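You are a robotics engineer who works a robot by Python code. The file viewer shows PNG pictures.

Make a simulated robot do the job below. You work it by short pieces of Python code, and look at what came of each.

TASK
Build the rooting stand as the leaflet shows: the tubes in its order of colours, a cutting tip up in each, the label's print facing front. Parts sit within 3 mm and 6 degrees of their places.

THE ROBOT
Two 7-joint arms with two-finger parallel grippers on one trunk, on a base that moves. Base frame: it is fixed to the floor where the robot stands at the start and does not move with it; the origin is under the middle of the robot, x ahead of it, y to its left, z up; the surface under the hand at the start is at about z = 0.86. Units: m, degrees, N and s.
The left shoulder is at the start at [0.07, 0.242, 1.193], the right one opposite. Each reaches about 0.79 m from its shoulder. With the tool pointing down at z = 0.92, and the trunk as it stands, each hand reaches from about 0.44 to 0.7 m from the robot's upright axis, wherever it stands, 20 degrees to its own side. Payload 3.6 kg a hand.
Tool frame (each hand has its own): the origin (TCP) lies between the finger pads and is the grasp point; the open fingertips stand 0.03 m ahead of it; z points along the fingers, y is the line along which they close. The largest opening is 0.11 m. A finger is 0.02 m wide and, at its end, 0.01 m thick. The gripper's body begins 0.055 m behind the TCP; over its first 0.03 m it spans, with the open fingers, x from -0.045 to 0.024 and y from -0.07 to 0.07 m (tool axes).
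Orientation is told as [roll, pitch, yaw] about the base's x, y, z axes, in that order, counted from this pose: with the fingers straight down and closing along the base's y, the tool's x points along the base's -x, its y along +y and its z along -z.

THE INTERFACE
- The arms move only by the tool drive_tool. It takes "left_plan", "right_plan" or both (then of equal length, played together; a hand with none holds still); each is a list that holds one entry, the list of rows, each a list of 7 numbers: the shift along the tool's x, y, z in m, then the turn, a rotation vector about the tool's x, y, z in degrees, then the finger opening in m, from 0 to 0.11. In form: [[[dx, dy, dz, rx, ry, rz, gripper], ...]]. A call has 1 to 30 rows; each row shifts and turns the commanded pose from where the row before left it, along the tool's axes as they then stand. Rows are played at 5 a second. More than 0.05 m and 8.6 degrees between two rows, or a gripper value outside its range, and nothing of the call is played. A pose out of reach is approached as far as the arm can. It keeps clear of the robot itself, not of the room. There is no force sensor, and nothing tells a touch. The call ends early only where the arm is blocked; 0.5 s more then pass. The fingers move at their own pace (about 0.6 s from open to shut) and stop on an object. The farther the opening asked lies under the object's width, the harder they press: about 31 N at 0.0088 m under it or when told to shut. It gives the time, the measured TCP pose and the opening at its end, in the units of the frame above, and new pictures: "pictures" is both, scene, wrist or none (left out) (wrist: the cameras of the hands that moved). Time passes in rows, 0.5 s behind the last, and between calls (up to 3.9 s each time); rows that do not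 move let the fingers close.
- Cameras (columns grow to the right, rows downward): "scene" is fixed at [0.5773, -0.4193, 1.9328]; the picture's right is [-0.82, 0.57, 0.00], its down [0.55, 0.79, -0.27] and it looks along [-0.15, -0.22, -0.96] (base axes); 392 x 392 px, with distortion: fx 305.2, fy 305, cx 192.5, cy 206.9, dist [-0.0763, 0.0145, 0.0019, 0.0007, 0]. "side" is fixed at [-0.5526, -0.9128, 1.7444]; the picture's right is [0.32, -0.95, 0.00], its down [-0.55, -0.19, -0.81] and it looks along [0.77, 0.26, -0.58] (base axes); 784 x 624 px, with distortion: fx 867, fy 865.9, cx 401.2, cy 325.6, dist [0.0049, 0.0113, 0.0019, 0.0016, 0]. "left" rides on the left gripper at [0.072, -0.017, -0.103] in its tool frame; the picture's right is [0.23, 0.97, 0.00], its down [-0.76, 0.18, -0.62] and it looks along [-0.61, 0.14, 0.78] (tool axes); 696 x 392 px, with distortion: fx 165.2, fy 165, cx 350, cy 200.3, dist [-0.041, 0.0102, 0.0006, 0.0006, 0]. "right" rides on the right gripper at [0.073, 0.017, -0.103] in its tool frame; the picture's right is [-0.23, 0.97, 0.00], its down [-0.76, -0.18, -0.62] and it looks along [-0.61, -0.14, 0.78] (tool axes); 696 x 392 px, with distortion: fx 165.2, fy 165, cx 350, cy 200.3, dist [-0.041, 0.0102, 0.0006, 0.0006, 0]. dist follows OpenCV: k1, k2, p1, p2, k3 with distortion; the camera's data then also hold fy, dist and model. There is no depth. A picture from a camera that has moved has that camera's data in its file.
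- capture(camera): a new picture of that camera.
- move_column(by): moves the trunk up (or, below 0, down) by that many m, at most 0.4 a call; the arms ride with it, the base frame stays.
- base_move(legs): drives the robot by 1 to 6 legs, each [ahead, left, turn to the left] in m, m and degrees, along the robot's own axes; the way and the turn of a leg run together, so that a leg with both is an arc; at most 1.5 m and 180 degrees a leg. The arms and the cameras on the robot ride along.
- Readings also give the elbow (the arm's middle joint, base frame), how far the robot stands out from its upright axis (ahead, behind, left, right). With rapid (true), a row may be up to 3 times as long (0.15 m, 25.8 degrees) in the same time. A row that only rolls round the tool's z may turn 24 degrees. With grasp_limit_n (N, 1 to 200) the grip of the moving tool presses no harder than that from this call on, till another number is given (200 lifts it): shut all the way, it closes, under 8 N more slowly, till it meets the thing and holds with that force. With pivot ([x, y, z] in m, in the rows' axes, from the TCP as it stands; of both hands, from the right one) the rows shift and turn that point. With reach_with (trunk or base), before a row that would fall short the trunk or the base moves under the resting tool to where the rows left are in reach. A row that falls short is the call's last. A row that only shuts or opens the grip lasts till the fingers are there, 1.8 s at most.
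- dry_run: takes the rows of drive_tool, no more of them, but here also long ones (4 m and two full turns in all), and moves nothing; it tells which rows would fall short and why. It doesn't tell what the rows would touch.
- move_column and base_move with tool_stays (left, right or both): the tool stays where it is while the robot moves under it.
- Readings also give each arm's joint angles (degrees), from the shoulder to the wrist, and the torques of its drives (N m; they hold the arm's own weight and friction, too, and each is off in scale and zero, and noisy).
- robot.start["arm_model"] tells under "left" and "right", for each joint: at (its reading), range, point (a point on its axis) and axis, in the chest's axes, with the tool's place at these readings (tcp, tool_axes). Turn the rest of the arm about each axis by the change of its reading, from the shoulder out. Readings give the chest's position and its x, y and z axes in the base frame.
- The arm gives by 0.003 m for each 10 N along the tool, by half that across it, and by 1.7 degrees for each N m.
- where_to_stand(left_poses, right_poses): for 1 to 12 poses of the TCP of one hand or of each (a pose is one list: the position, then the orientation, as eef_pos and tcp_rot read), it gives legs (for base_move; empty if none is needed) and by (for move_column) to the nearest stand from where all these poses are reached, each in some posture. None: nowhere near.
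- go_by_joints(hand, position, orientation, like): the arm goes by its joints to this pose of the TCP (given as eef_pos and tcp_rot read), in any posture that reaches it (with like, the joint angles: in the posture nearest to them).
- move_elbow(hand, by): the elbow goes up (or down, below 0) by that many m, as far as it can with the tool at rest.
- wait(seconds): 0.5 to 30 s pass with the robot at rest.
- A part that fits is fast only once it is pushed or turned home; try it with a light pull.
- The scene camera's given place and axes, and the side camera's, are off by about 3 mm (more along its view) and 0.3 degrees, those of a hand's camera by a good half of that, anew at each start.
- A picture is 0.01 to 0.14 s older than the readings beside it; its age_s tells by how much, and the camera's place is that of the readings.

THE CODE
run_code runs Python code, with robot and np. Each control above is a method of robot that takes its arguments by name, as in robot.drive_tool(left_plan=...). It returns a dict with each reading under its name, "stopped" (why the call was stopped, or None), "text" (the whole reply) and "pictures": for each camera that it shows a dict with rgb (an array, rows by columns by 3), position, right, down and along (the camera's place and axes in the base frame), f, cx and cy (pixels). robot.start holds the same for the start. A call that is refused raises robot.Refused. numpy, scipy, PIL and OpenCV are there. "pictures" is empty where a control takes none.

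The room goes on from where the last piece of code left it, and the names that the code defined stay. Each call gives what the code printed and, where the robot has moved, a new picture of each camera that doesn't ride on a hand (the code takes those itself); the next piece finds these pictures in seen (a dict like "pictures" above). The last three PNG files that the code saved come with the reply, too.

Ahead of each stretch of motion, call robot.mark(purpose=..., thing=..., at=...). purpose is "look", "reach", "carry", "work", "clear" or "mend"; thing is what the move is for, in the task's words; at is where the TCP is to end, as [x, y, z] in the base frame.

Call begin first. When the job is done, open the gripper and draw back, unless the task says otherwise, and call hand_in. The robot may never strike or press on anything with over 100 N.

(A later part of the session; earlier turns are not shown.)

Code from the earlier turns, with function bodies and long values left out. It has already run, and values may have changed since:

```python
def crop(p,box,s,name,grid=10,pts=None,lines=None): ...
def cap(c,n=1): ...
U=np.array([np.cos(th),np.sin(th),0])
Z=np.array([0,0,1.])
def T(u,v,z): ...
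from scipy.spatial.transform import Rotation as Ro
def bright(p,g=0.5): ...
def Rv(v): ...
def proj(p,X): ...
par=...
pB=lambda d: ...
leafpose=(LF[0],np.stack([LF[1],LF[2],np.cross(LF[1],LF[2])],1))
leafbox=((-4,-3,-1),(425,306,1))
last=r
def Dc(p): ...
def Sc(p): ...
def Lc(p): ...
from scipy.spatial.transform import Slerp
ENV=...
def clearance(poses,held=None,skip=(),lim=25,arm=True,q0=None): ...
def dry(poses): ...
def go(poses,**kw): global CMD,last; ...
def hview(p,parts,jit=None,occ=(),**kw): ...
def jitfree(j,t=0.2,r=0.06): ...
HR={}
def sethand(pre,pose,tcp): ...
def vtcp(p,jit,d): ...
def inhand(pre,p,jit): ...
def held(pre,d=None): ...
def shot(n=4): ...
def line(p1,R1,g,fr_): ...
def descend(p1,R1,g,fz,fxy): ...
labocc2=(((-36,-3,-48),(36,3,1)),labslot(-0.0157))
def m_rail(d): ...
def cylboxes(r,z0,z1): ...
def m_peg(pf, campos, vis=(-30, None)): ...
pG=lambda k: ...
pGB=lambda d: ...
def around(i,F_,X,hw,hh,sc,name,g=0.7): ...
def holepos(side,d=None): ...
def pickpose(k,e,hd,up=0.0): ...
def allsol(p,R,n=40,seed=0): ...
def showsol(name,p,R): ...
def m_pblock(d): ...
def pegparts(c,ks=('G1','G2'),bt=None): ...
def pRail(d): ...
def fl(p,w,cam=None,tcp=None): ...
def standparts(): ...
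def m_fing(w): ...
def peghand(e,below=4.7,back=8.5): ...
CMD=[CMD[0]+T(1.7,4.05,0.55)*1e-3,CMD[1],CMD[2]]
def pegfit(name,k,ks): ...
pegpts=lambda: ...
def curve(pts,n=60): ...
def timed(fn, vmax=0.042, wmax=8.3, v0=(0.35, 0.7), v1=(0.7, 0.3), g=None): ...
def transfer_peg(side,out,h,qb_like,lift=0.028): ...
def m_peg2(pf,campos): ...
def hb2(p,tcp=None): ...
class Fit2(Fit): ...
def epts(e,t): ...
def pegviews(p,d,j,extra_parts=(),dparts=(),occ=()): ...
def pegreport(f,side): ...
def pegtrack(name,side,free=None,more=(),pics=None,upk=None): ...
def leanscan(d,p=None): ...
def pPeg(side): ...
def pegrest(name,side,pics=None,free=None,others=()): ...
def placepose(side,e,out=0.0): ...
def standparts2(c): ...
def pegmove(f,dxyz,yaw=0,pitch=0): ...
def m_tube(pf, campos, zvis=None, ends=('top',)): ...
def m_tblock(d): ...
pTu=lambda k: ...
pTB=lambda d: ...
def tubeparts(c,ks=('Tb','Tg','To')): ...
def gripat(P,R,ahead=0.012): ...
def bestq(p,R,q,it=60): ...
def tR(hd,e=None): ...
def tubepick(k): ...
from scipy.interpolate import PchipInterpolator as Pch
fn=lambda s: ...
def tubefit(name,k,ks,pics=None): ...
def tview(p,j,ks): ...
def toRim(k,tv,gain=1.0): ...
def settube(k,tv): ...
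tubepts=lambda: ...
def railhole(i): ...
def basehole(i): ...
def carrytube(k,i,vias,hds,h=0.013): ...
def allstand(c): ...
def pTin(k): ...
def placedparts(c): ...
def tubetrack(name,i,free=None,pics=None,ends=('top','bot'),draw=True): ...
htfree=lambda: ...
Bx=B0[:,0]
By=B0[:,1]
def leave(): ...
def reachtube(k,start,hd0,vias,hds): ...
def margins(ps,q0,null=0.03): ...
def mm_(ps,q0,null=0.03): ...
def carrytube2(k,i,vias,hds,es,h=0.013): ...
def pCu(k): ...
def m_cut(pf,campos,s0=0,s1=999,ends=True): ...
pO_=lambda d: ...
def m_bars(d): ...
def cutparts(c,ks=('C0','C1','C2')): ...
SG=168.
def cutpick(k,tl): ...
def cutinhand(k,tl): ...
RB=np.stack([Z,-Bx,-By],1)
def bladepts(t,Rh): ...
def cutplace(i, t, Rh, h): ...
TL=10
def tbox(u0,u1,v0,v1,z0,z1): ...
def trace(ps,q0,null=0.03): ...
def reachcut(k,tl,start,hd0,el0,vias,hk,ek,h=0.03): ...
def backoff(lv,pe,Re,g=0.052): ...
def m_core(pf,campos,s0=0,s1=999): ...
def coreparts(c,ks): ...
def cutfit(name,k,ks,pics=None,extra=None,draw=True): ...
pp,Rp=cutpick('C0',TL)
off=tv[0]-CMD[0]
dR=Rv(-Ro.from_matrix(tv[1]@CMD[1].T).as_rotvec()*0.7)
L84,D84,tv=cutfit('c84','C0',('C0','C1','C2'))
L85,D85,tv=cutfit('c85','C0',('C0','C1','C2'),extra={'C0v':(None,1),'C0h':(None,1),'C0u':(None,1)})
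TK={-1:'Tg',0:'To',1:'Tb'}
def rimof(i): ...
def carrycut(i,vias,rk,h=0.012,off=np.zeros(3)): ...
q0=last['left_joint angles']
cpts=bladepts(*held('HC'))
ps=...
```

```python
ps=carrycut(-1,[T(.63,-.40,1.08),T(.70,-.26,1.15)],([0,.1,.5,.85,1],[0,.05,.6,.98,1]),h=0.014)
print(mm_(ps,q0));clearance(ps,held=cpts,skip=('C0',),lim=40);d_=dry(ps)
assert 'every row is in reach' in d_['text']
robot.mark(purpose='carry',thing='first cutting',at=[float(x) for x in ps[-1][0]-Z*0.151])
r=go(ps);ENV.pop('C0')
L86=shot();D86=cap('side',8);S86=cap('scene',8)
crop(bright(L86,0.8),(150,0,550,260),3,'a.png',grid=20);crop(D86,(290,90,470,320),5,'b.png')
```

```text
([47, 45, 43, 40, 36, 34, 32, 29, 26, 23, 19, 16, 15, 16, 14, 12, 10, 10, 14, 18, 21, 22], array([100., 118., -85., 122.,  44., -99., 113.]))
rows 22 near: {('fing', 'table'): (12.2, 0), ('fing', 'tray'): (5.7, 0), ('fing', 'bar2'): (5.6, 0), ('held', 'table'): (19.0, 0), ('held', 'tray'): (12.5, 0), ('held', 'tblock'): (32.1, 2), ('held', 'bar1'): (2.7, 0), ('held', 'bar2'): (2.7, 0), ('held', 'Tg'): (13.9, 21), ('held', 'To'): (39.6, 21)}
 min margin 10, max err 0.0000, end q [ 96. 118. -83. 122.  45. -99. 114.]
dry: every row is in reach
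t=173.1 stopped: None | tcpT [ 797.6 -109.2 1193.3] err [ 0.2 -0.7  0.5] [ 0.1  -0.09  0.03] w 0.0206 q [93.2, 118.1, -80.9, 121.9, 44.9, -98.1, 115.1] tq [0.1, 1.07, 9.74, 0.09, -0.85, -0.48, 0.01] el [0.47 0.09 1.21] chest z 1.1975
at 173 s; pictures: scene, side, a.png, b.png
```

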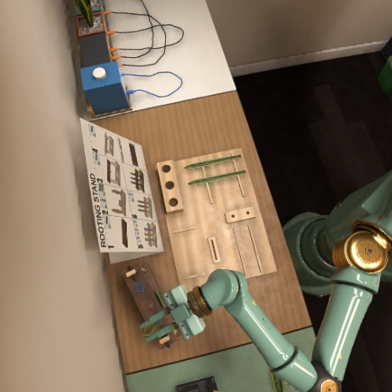

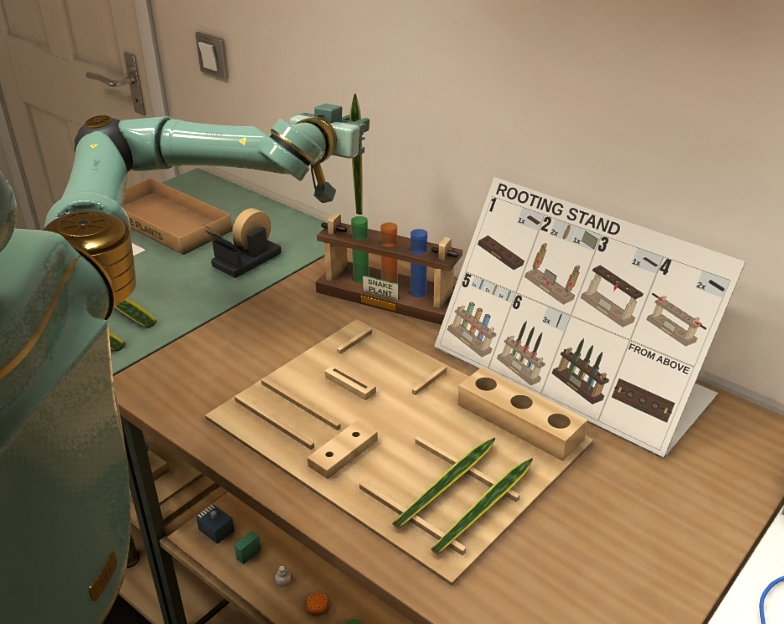

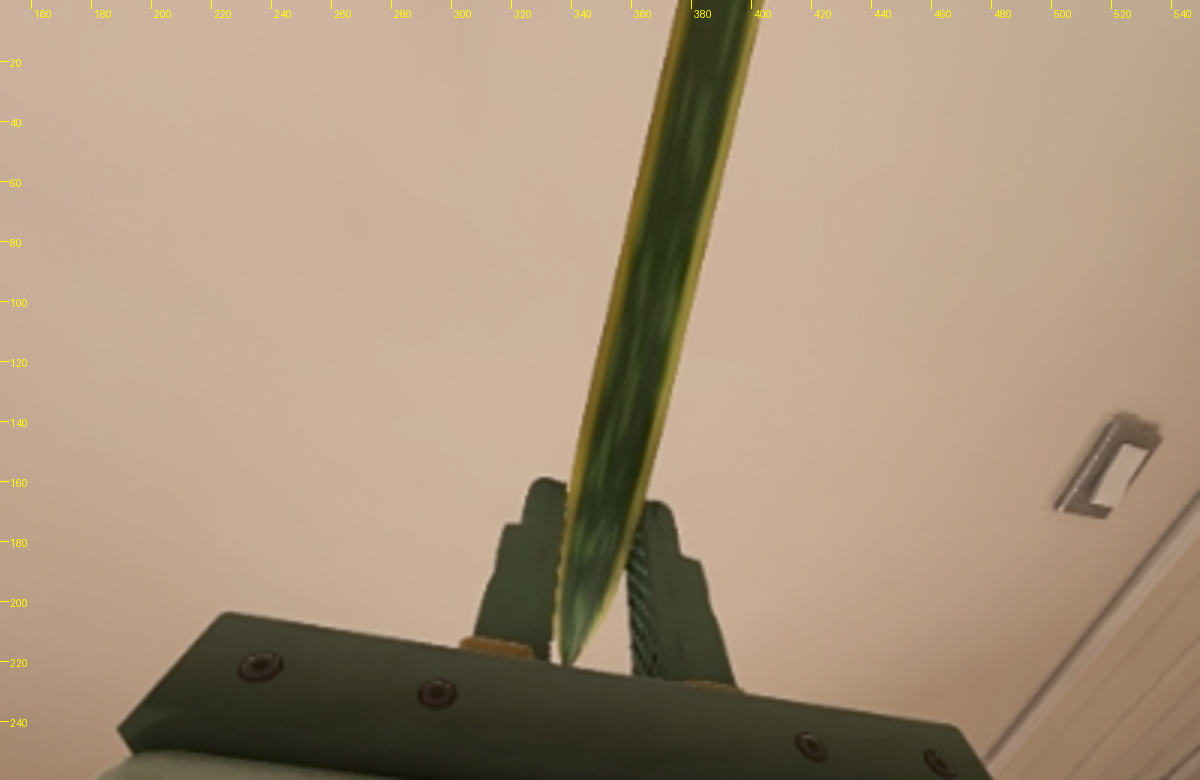

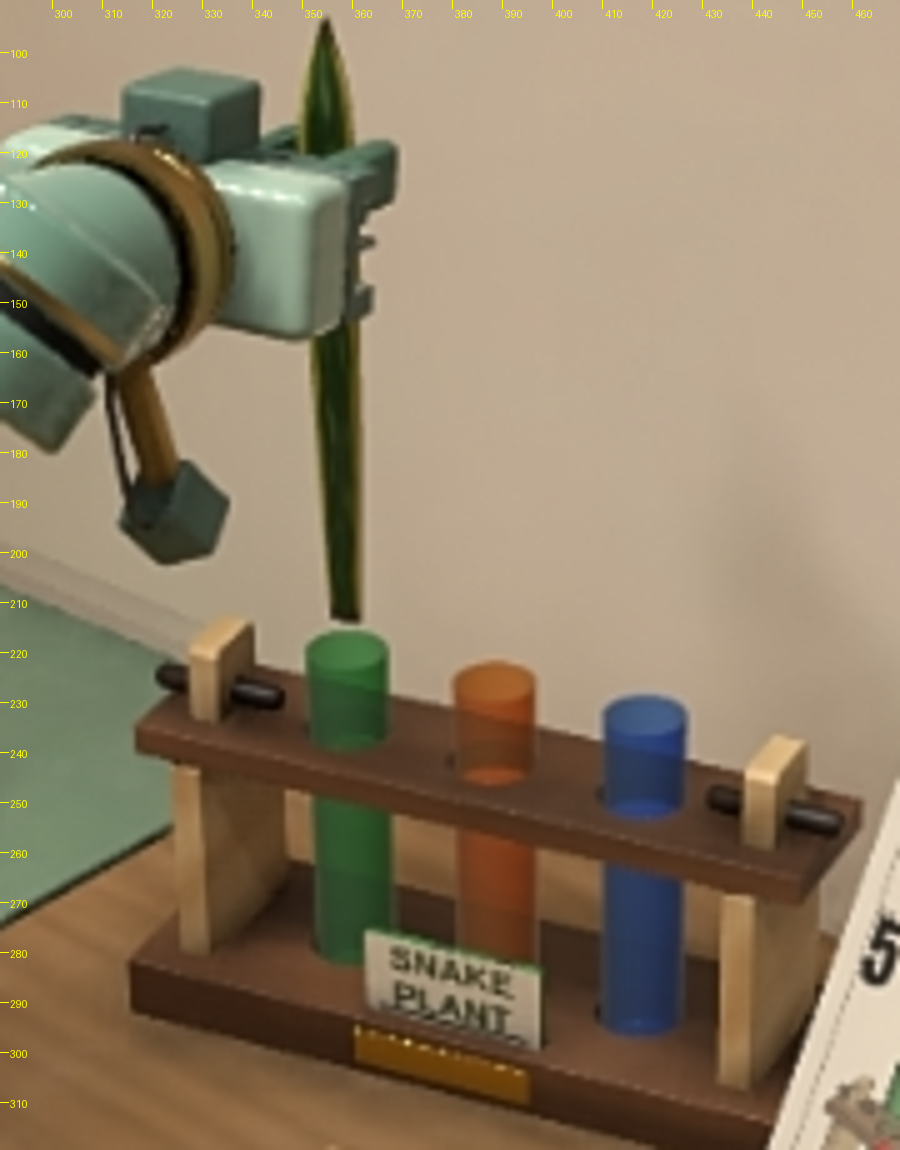

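```python
def regrip():
    t,Rh=held('HC');HR['HG']=Rh.copy();c=t*1e3+Rh[:,0]*SG;par.update(HGx=c[0],HGy=c[1],HGz=c[2],HGa=0.,HGb=0.,HGc=0.)
regrip()
def bladef(p,j):
    f0=inhand('HG',p,j)
    def f(d):
        c,R=f0(d);return c-R[:,0]*SG*1e-3,R
    return f
def m_rim(pf,campos):
    def m(d):
        E,tags,_=m_tube(pf,campos,-120)(d);return E,tags,[]
    return m
CUTS={}
def cuttrack(name,i,free=None,pics=None,s0=0,draw=True,jt=1.2):
    p,d,s=pics or (shot(),cap('side',8),cap('scene',8));j=name+'_';H=hb2(p);f=bladef(p,j);oc=[labocc2,(leafbox,leafpose)]
    v=hview(p,[(m_core(f,Lc(p)['position'],s0),f,None)]+allstand(Lc(p))+placedparts(Lc(p)),j,minc=0.02,gfull=0.08);v['occ']=H[:3]+H[4:]+oc
    wr=[(((-45,-45,-300),(45,45,-100)),p['ctcp'])]
    vd=dict(p=d,cam='D',parts=[(m_cut(f,Dc(d)['position'],s0),f,None)]+allstand(Dc(d))+placedparts(Dc(d)),occ=H+oc+wr,w=1.3)
    F=Fit2(par,[v,vd]);F.run({**jitfree(j,jt,0.12),**(free or {})},ranges=(2.5,1.5,1.2),show=False)
    print(' '.join('%s=%.2f(%.2f)'%(k,par[k],F.sd[k]) for k in F.names),[(len(r),round(float(np.median(np.abs(r))),2)) for r in F.res(par,True) if len(r)])
    pb,Rb_=f(par);B=pB(par)[1];tv=vtcp(p,j,par);pr,Rr=pTin(TK[i])(par);fo=pr-Rr[:,2]*0.138
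    at=pb+Rb_[:,0]*((pr[2]-pb[2])/Rb_[2,0])
    print('butt-rim',(B.T@(pb-pr)*1e3).round(2),'butt-floor',(B.T@(pb-fo)*1e3).round(2),'axis at rim',(B.T@(at-pr)*1e3)[:2].round(2),'lean',np.degrees(B.T@Rb_[:,0])[:2].round(2),'yaw %.2f'%np.degrees(Rb_[:,2]@Bx),'butt z %.1f'%(pb[2]*1e3))
    print('seen-cmd',(B.T@(tv[0]-CMD[0])*1e3).round(2),(B.T@np.degrees(Ro.from_matrix(tv[1]@CMD[1].T).as_rotvec())).round(2))
    if draw:
        F.draw(0,(250,0,470,230),4.5,'a.png',g=0.7);uv=proj(Dc(d),np.array([pb+Rb_[:,0]*0.22,railhole(i)])).astype(int);F.draw(1,(uv[1,0]-45,uv[0,1]-8,uv[1,0]+45,uv[1,1]+12),8,'b.png')
        X=np.array([pb+Rb_[:,0]*x for x in(0,0.22)]+[pr]);uv=proj(Sc(s),X);c=uv.mean(0).astype(int);crop(bright(s,0.7),(c[0]-32,c[1]-28,c[0]+32,min(392,c[1]+28)),14,'c.png',pts=uv)
    return F,f,(p,d,s)
hgf=lambda:{'HGx':(None,0.3),'HGy':(None,0.3),'HGz':(None,0.3),'HGa':(None,0.4),'HGb':(None,0.5),'HGc':(None,0.4)}
tpf=lambda k:{k+'Px':(0,0.8),k+'Py':(0,0.8),k+'Pa':(0,0.6),k+'Pb':(0,0.6),k+'Ph':(124.8,0.5)}
F,f,P86=cuttrack('c86',-1,{**hgf(),**tpf('Tg')},(L86,D86,S86))
```

```text
c86_0=0.38(0.60) c86_1=-2.09(0.83) c86_2=-1.38(0.76) c86_3=0.05(0.11) c86_4=-0.05(0.11) c86_5=0.03(0.09) HGx=-0.20(0.26) HGy=0.05(0.05) HGz=22.73(0.24) HGa=0.58(0.38) HGb=-0.45(0.20) HGc=0.12(0.08) TgPx=0.37(0.38) TgPy=-0.23(0.63) TgPa=0.19(0.41) TgPb=0.60(0.25) TgPh=124.48(0.41) [(186, 0.17), (825, 0.18)]
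butt-rim [-0.11  1.13 11.85] butt-floor [  1.33   0.67 149.84] axis at rim [-0.13  1.23] lean [ 0.12 -0.51] yaw -0.52 butt z 1018.6
seen-cmd [ 0.91 -1.1  -2.5 ] [0.06 0.11 0.07]
at 173 s; pictures: a.png, b.png, c.png
```

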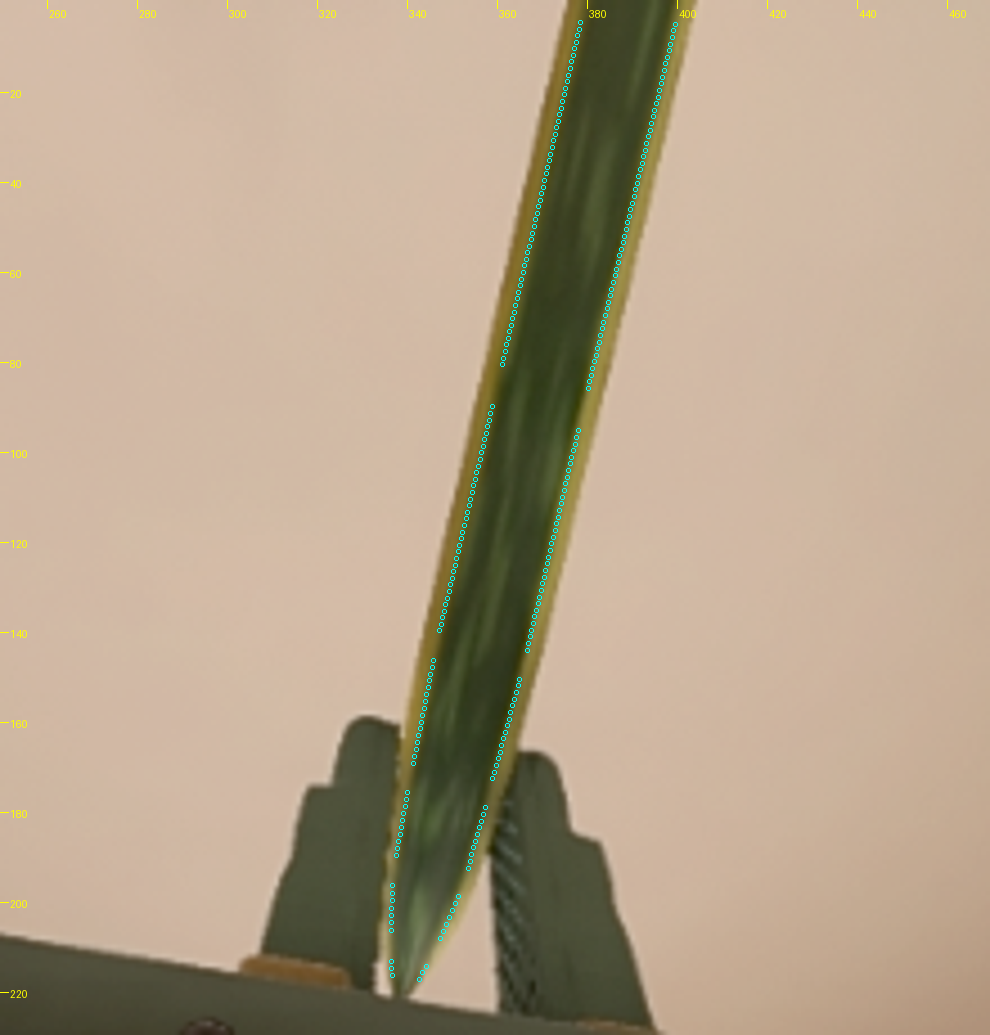

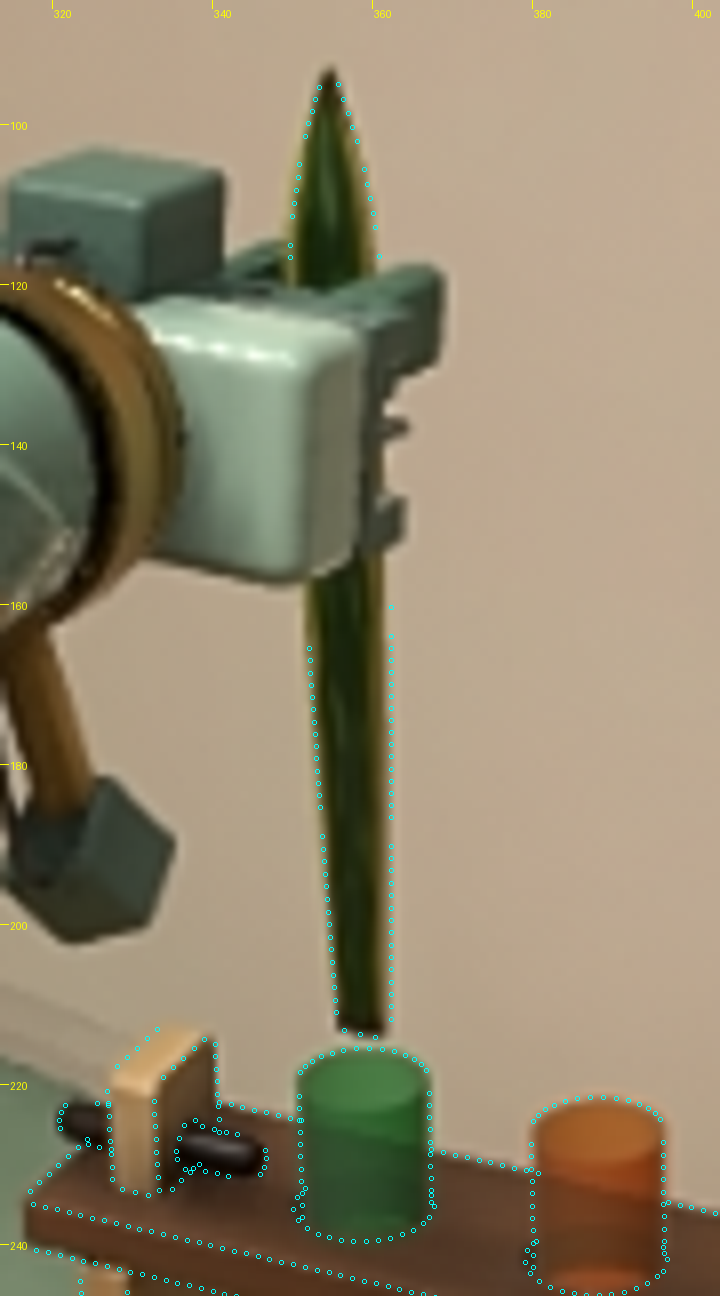

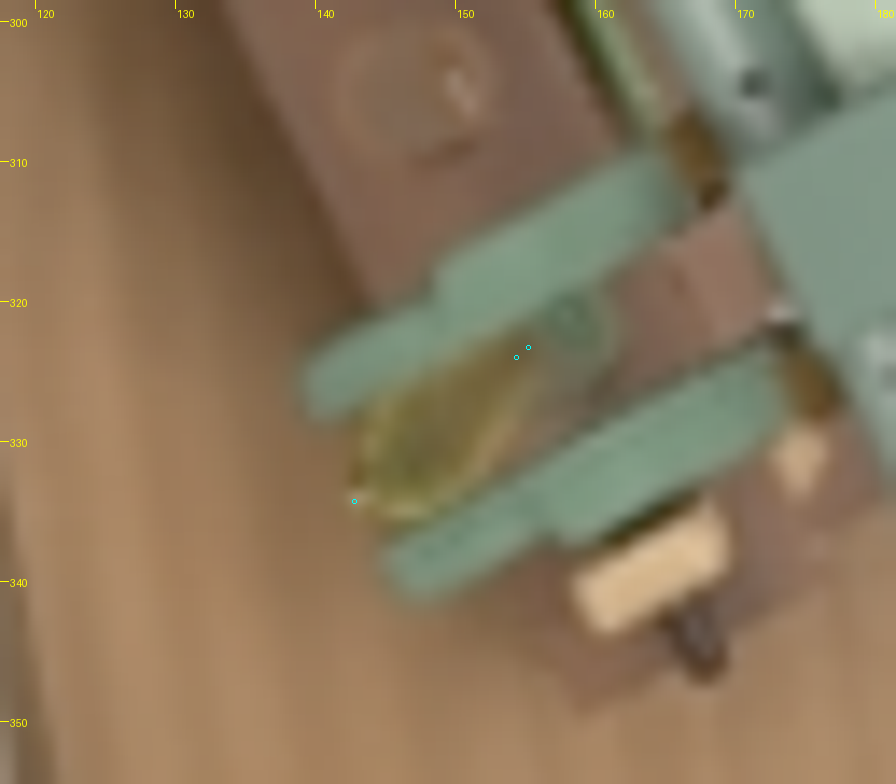

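```python
p1=CMD[0]-Z*0.128
ps=descend(p1,CMD[1],0.0,[0.03,0.11,0.25,0.43,0.62,0.79,0.91,0.975,1],[1]*9);r=go(ps)
F,f,P87=cuttrack('c87',-1,{**tpf('Tg')},s0=100)
```

```text
t=175.1 stopped: None | tcpT [ 798.8 -108.1 1066.2] err [1.4 0.4 1.4] [-0.02  0.09  0.04] w 0.0206 q [89.1, 114.5, -103.0, 119.0, 28.2, -95.1, 137.4] tq [0.47, 3.37, 9.45, 0.76, -0.84, -0.81, -0.02] el [0.49 0.08 1.21] chest z 1.1962
c87_0=-0.19(0.12) c87_1=-0.65(0.09) c87_2=-0.22(0.08) c87_3=0.31(0.05) c87_4=-0.06(0.03) c87_5=-0.22(0.02) TgPx=0.81(0.28) TgPy=-0.51(0.52) TgPa=0.88(0.33) TgPb=0.32(0.15) TgPh=124.39(0.08) [(897, 0.25), (616, 0.18)]
butt-rim [  -0.21    4.21 -113.66] butt-floor [ 0.55  2.08 24.32] axis at rim [-0.31  3.74] lean [-0.05 -0.24] yaw -0.69 butt z 893.0
seen-cmd [0.07 1.02 0.01] [-0.21 -0.06 -0.1 ]
at 175 s; pictures: scene, side, a.png, b.png, c.png
```

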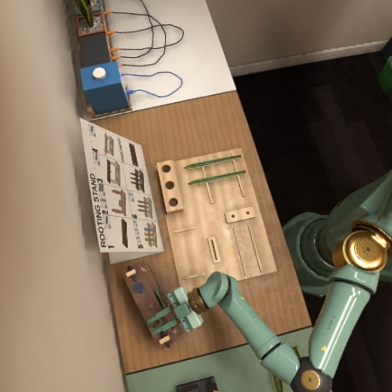

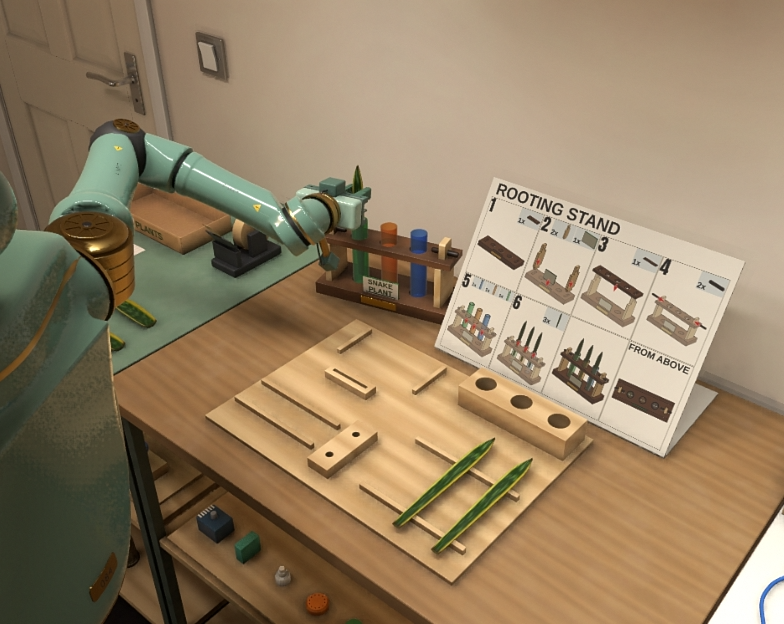

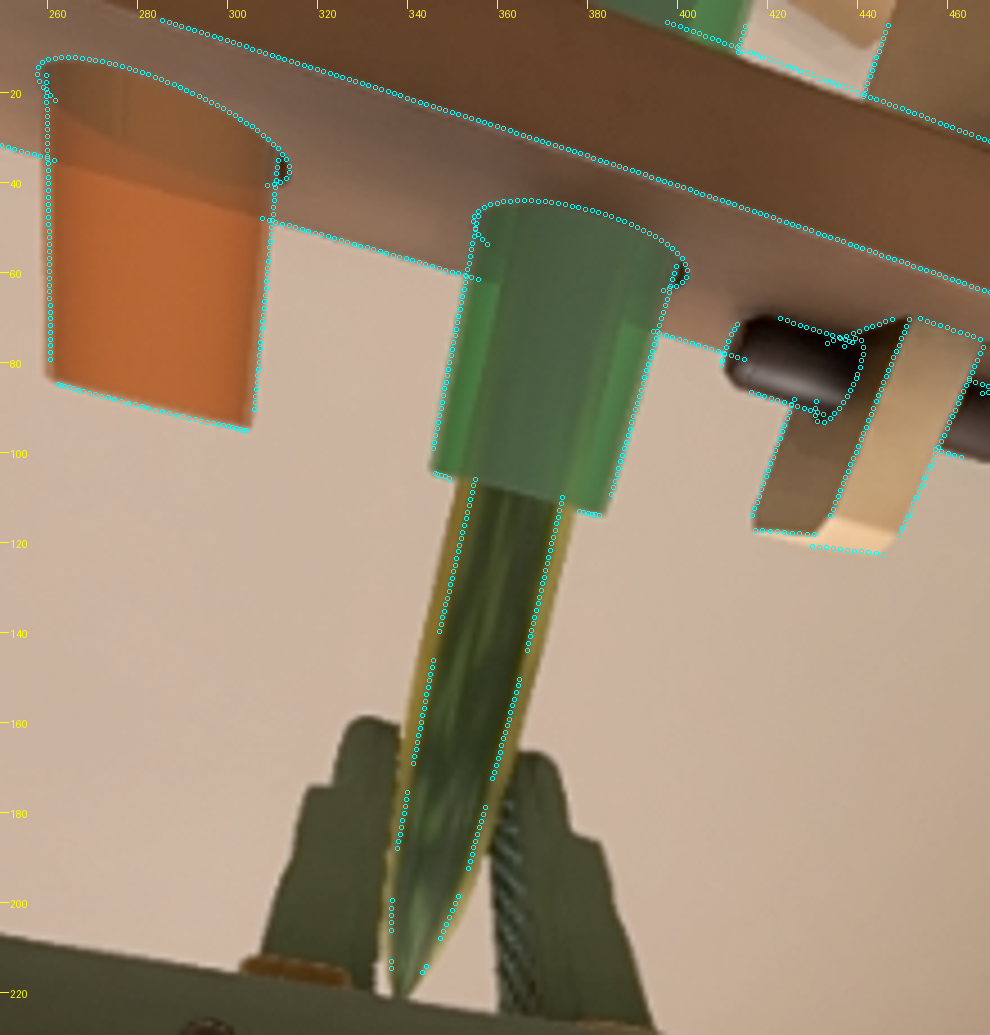

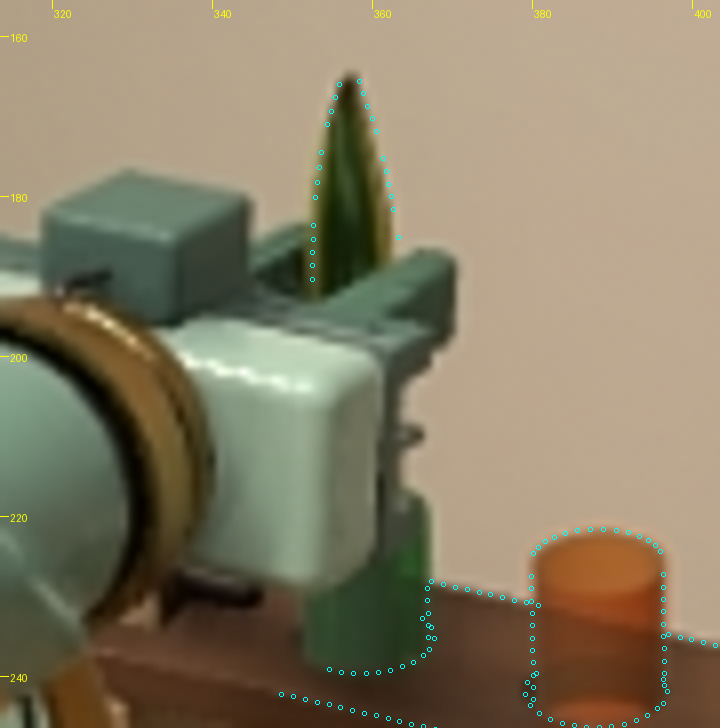

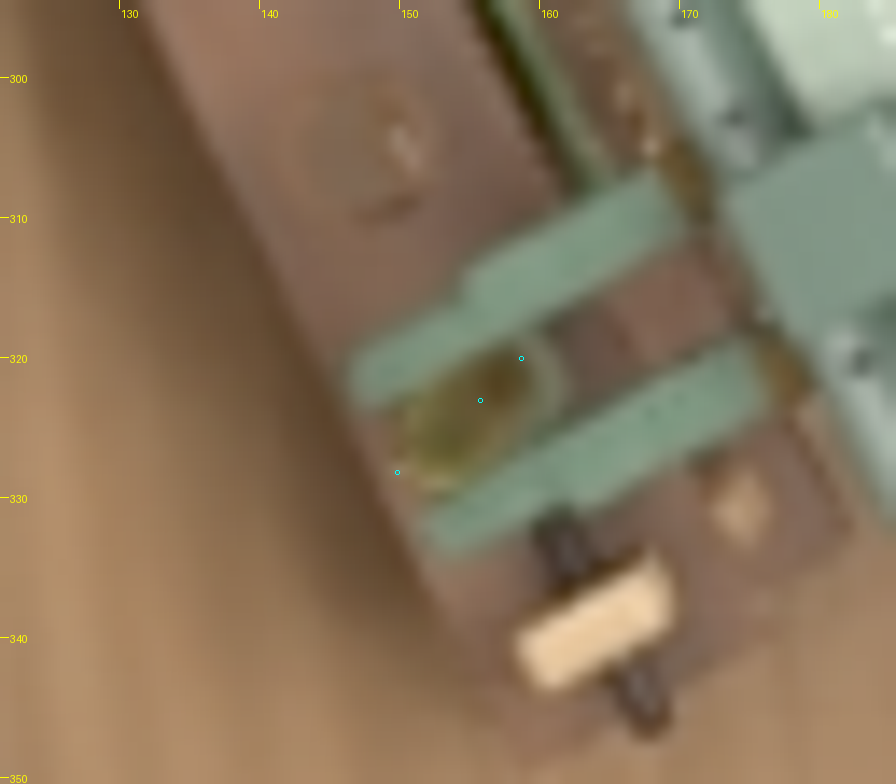

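```python
p1=CMD[0]-Z*0.0228-By*0.0012
ps=descend(p1,CMD[1],0.0,[0.2,0.5,0.76,0.92,1],[0.7,1,1,1,1]);r=go(ps)
F,f,P88=cuttrack('c88',-1,{'HGx':(None,1.0)},s0=100)
L88=P88[0];crop(np.abs(L88['rgb'].astype(int)-P87[0]['rgb']).clip(0,63).astype(np.uint8)*4,(300,130,400,230),9,'c.png')
```

```text
t=176.6 stopped: None | tcpT [ 796.6 -108.7 1044.8] err [0.4 0.2 2.8] [ 0.08 -0.1   0.03] w 0.0206 q [88.3, 112.6, -107.0, 117.8, 26.2, -96.1, 142.3] tq [0.51, 2.9, 6.53, 1.33, -0.01, -0.23, 0.08] el [0.49 0.07 1.2 ] chest z 1.1963
c88_0=0.31(0.11) c88_1=-0.55(0.09) c88_2=-1.70(0.09) c88_3=-0.16(0.05) c88_4=0.08(0.03) c88_5=-0.08(0.02) HGx=1.35(0.39) [(1260, 0.33), (566, 0.17)]
butt-rim [  -0.08    3.32 -137.32] butt-floor [0.68 1.19 0.66] axis at rim [-0.12  1.48] lean [-0.02 -0.77] yaw -0.38 butt z 869.3
seen-cmd [0.42 0.   0.46] [ 0.32 -0.04  0.22]
at 177 s; pictures: scene, side, a.png, b.png, c.png
```

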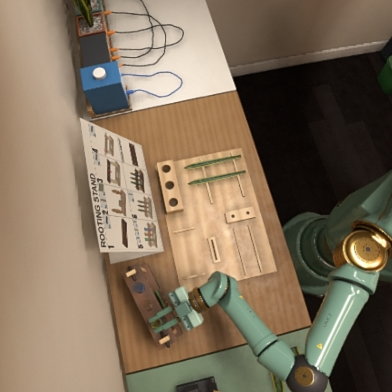

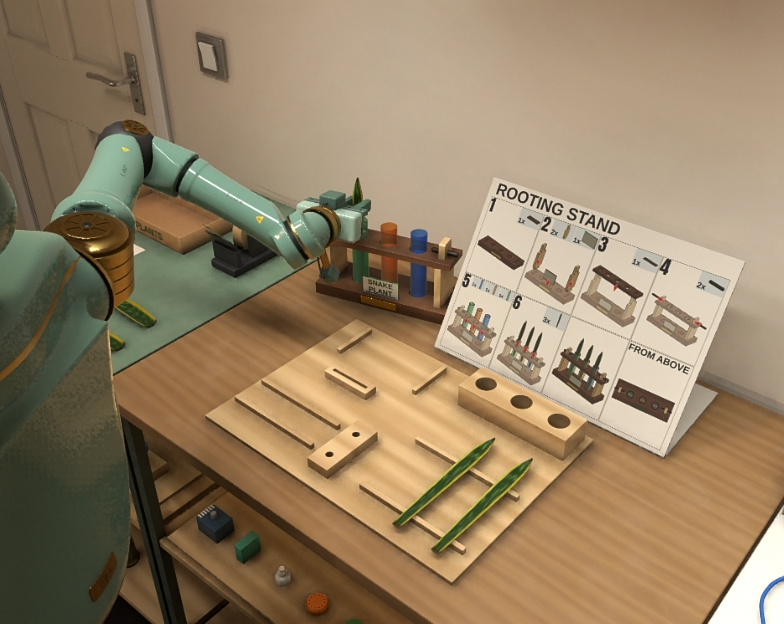

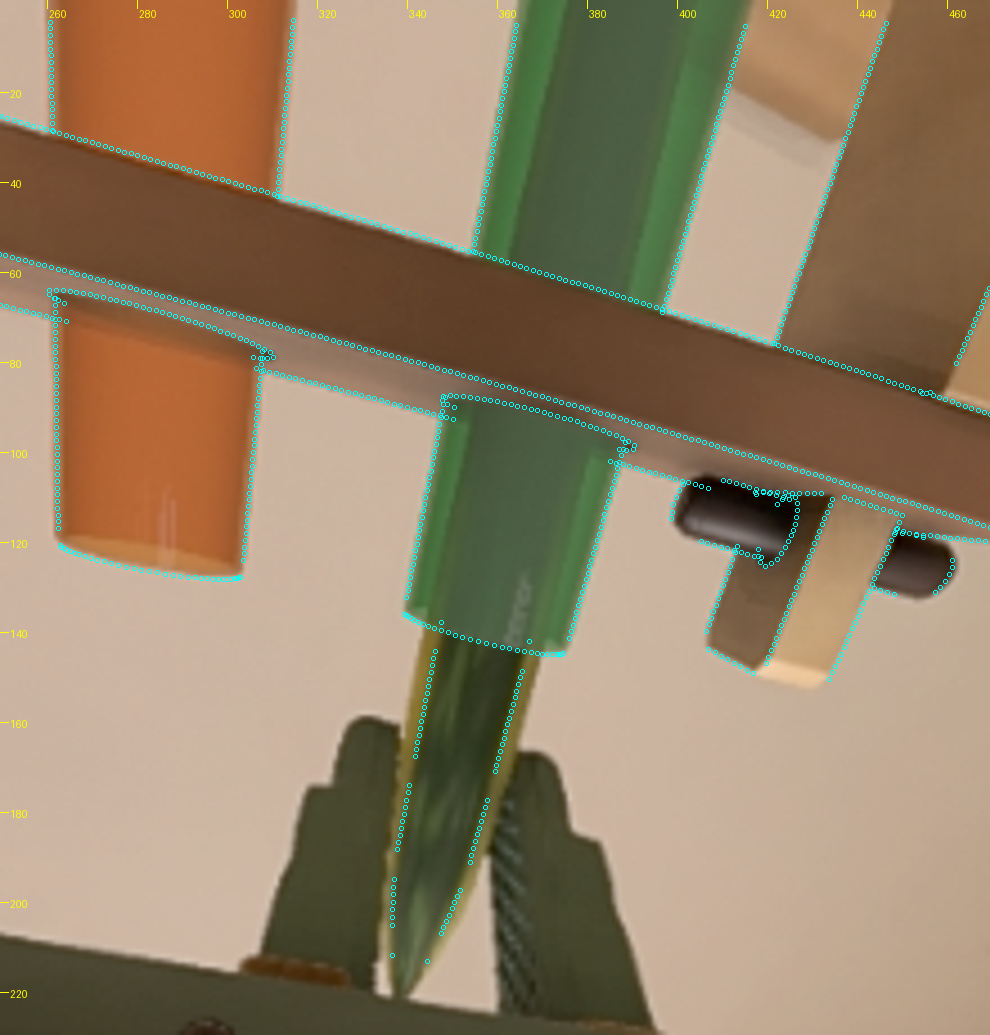

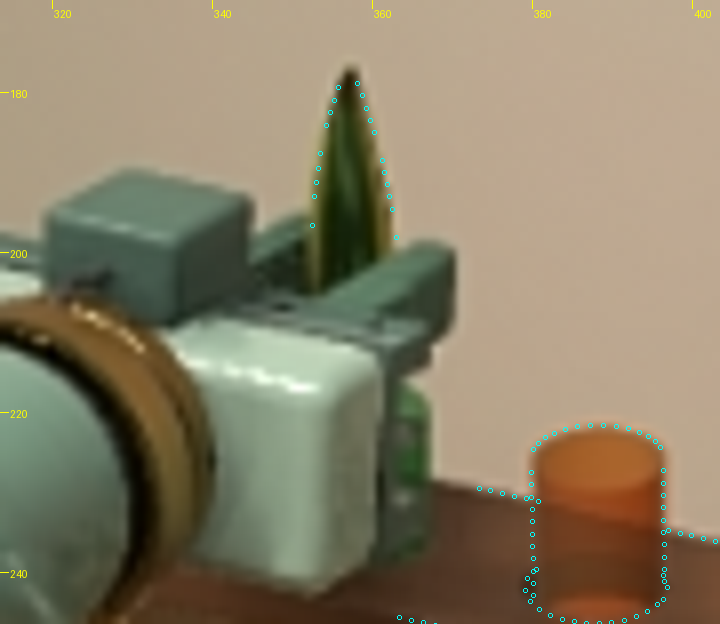

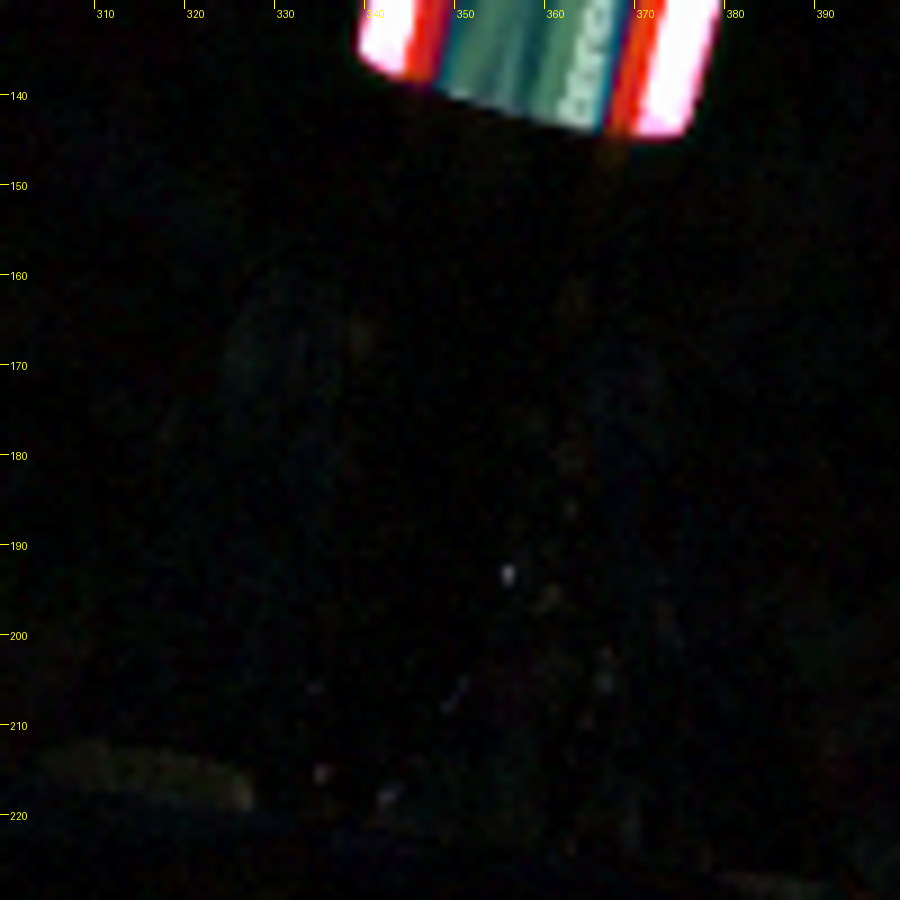

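```python
par['HGx']=-0.2
pb,Rb_=f(par);dR=Rv(np.radians(-0.35)*Bx);p1=pb+dR@(CMD[0]-pb)+Z*0.0006
robot.mark(purpose='clear',thing='first cutting',at=[float(x) for x in p1-CMD[1][:,2]*0.06])
r=go([(p1,dR@CMD[1],0.0),(p1,dR@CMD[1],0.0),(p1,dR@CMD[1],0.038)])
L89=shot();D89=cap('side',8);crop(bright(L89,0.7),(270,0,450,230),4.5,'a.png');crop(D89,(315,165,405,255),9,'b.png')
```

```text
t=177.4 stopped: None | tcpT [ 797.9 -108.1 1043.2] err [0.6 0.5 0.5] [ 0.34 -0.08  0.11] w 0.0386 q [88.2, 112.7, -106.6, 117.7, 26.6, -95.6, 141.6] tq [1.21, 3.16, 8.89, 0.62, -0.77, -0.96, 0.07] el [0.49 0.07 1.2 ] chest z 1.1962
at 177 s; pictures: scene, side, a.png, b.png
```

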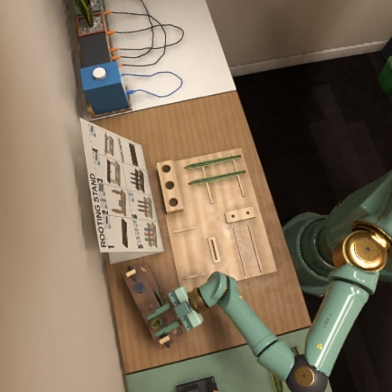

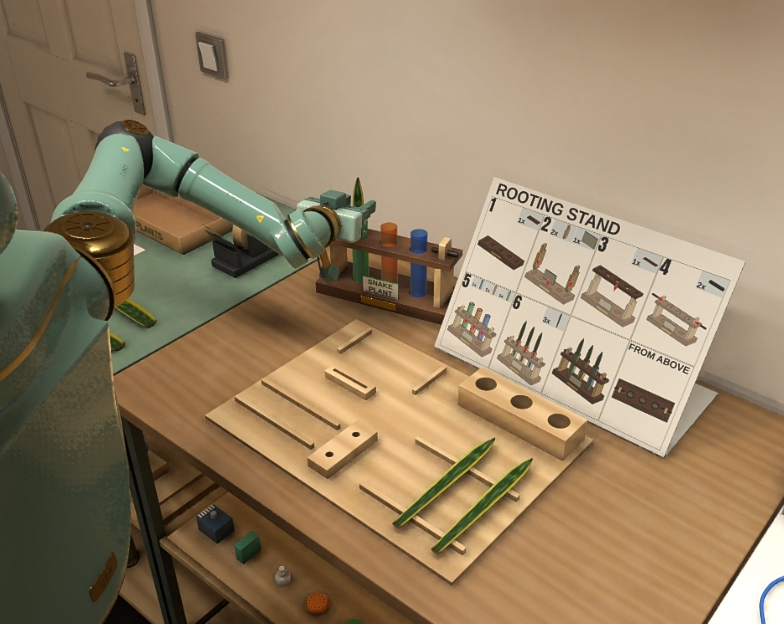

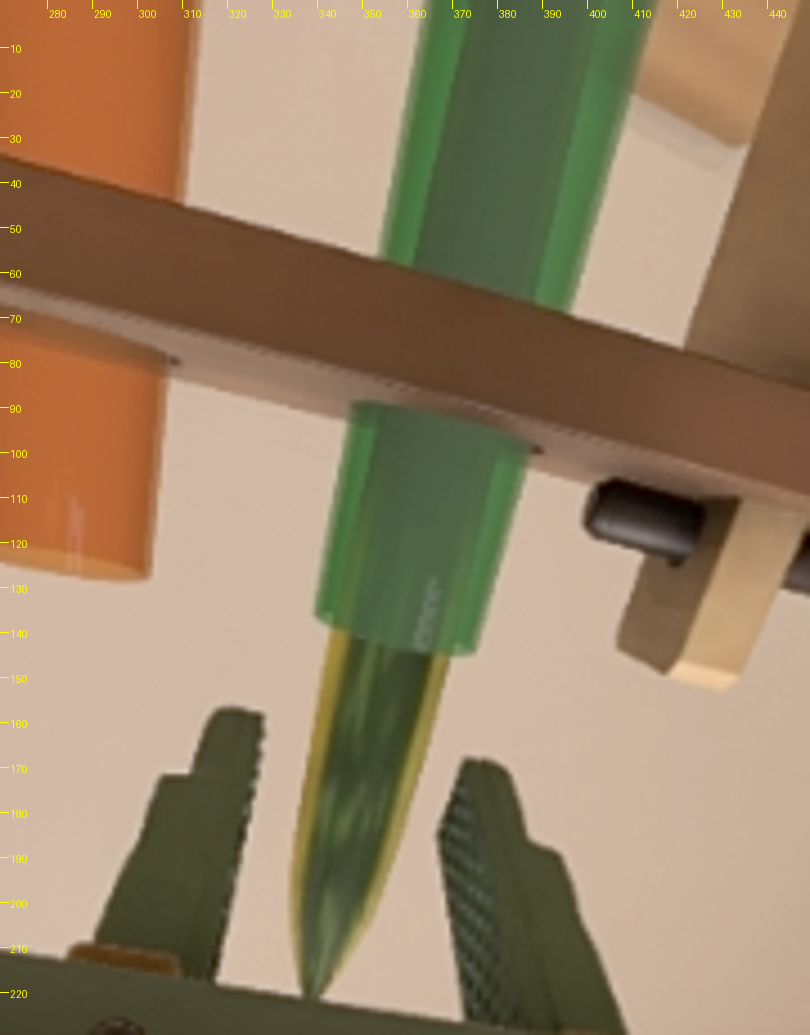

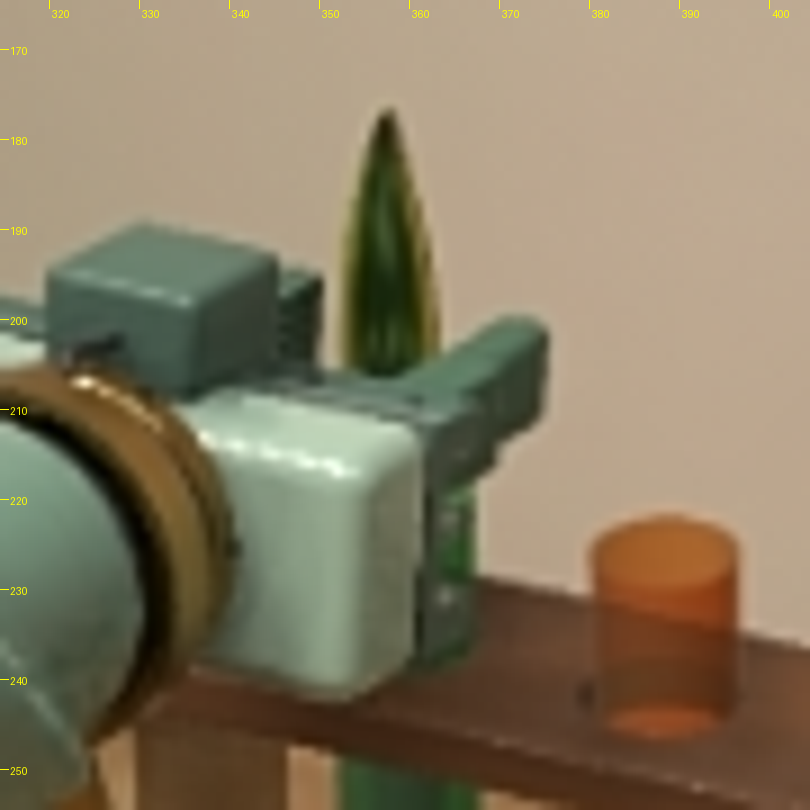

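```python
def envblade(i):ENV['B%d'%i]=(((0,-11,-4),(221,11,4)),(rimof(i)*[1,1,0]+Z*0.8705,RB))
envblade(-1)
def nextcut(k,vias,rk,h=0.045,off=np.zeros(3),g=0.04):
    pp,Rp=cutpick(k,TL);pa=CMD[0]-CMD[1][:,2]*0.022
    cv=curve([pa,pa-CMD[1][:,2]*0.05]+vias+[pp-off-Rp[:,2]*(h+0.06),pp-off-Rp[:,2]*h])
    sl_=Slerp([0,1],Ro.from_matrix([CMD[1],Rp]));rf=Pch(*rk)
    fn=lambda s:(cv(s),sl_(float(np.clip(rf(s),0,1))).as_matrix())
    return [(CMD[0]-CMD[1][:,2]*z,CMD[1],g) for z in(0.007,0.022)]+timed(fn,vmax=0.042,wmax=8.2,v0=(0.7,),v1=(0.7,0.45,0.2),g=g)
q0=last['left_joint angles']
for vias in([T(.66,-.25,1.07)],[T(.66,-.25,1.12)],[T(.68,-.28,1.08)]):
  for rk in(([0,.1,.5,.9,1],[0,.03,.55,.98,1]),):
    ps=nextcut('C1',vias,rk,off=T(-.002,-.001,.0005));print(trace(ps,q0).astype(int)[1::2]);clearance(ps,lim=35)
```

```text
[[  89  114 -108  123   28 -101  144   21  120]
 [  94  114 -104  134   46 -112  140   10  119]
 [  98  108  -96  135   73 -120  137    9  119]
 [  99   99  -89  130   97 -125  139   14  119]
 [  99   85  -86  120  113 -126  142   24  120]
 [  98   72  -86  105  122 -121  137   35  120]
 [  95   59  -85   88  128 -114  128   36  119]
 [  90   49  -84   74  129 -109  120   35  115]
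 [  87   47  -84   71  127 -106  118   37  114]]
rows 18 near: {('fing', 'upLt'): (30.8, 0), ('fing', 'Tg'): (22.4, 0), ('fing', 'To'): (25.4, 0), ('fing', 'B-1'): (8.6, 0), ('fing', 'C1'): (34.2, 17)}
 min margin 8, max err 0.0000, end q [  87.   47.  -83.   71.  127. -106.  118.]
[[  89  114 -108  123   28 -101  144   21  120]
 [  94  114 -102  134   48 -113  139   10  119]
 [  98  108  -92  135   78 -122  136    9  119]
 [  98   98  -83  129  104 -131  140   15  120]
 [  98   84  -81  118  120 -133  144   26  120]
 [  97   71  -81  104  126 -126  139   33  120]
 [  93   59  -81   87  129 -118  130   35  118]
 [  88   49  -80   74  128 -111  122   36  115]
 [  85   47  -80   71  126 -108  119   38  114]]
rows 18 near: {('fing', 'upLt'): (30.8, 0), ('fing', 'Tg'): (22.4, 0), ('fing', 'To'): (25.4, 0), ('fing', 'B-1'): (8.6, 0), ('fing', 'C1'): (34.2, 17)}
 min margin 8, max err 0.0000, end q [  87.   47.  -83.   71.  127. -106.  118.]
[[  89  114 -108  123   28 -101  144   21  120]
 [  94  113 -104  133   47 -113  141   11  119]
 [  99  106  -96  133   74 -121  138   11  119]
 [ 100   96  -89  127   97 -126  139   17  119]
 [ 100   83  -87  116  113 -127  141   28  120]
 [  99   71  -87  103  122 -121  136   36  120]
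 [  96   58  -86   86  128 -114  127   36  119]
 [  90   49  -84   73  129 -109  120   35  117]
 [  87   47  -84   71  127 -106  118   37  114]]
rows 18 near: {('fing', 'upLt'): (30.8, 0), ('fing', 'Tg'): (22.4, 0), ('fing', 'To'): (25.4, 0), ('fing', 'B-1'): (8.6, 0), ('fing', 'C1'): (34.2, 17)}
 min margin 10, max err 0.0000, end q [  87.   47.  -83.   71.  127. -106.  118.]
at 177 s; pictures: none, as the robot has not moved
```

```python
ps=nextcut('C1',[T(.68,-.28,1.08)],([0,.1,.5,.9,1],[0,.03,.55,.98,1]),h=0.03,off=T(-.002,-.001,.0005),g=0.038)
clearance(ps,lim=25);d_=dry(ps);assert 'every row is in reach' in d_['text']
robot.mark(purpose='reach',thing='second cutting',at=[float(x) for x in cutpick('C1',TL)[0]])
r=go(ps)
L90,D90,tv=cutfit('c90','C1',('C1','C2'))
crop(D90,(305,165,475,330),6,'b.png')
```

```text
rows 18 near: {('fing', 'Tg'): (22.1, 0), ('fing', 'B-1'): (7.6, 0), ('fing', 'C1'): (19.9, 17)}
 min margin 10, max err 0.0000, end q [  85.   46.  -83.   71.  125. -104.  117.]
dry: every row is in reach
t=181.4 stopped: None | tcpT [ 590.  -542.7  929.8] err [ 1.3  0.4 -0. ] [ 0.3 -0.1  0.1] w 0.0386 q [86.6, 46.4, -85.7, 70.7, 125.8, -102.6, 115.8] tq [11.15, 2.78, 8.92, 1.5, 0.17, 0.15, 0.01] el [ 0.57 -0.26  1.15] chest z 1.198
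c90_0=-0.91(0.12) c90_1=-0.68(0.18) c90_2=-0.73(0.12) c90_3=-0.04(0.07) c90_4=0.23(0.03) c90_5=0.10(0.02) [(687, 0.13)]
seen-cmd [ 0.12 -1.2  -0.37] [ 0.57 -0.13 -0.05] seen-grasp [ 7.33 -0.22 28.67] [ 0.57 -0.13 -0.05] tip corners [array([ 592.9, -544. ,  898. ]), array([ 574.2, -543.9,  901.2])]
at 181 s; pictures: scene, side, a.png, b.png
```

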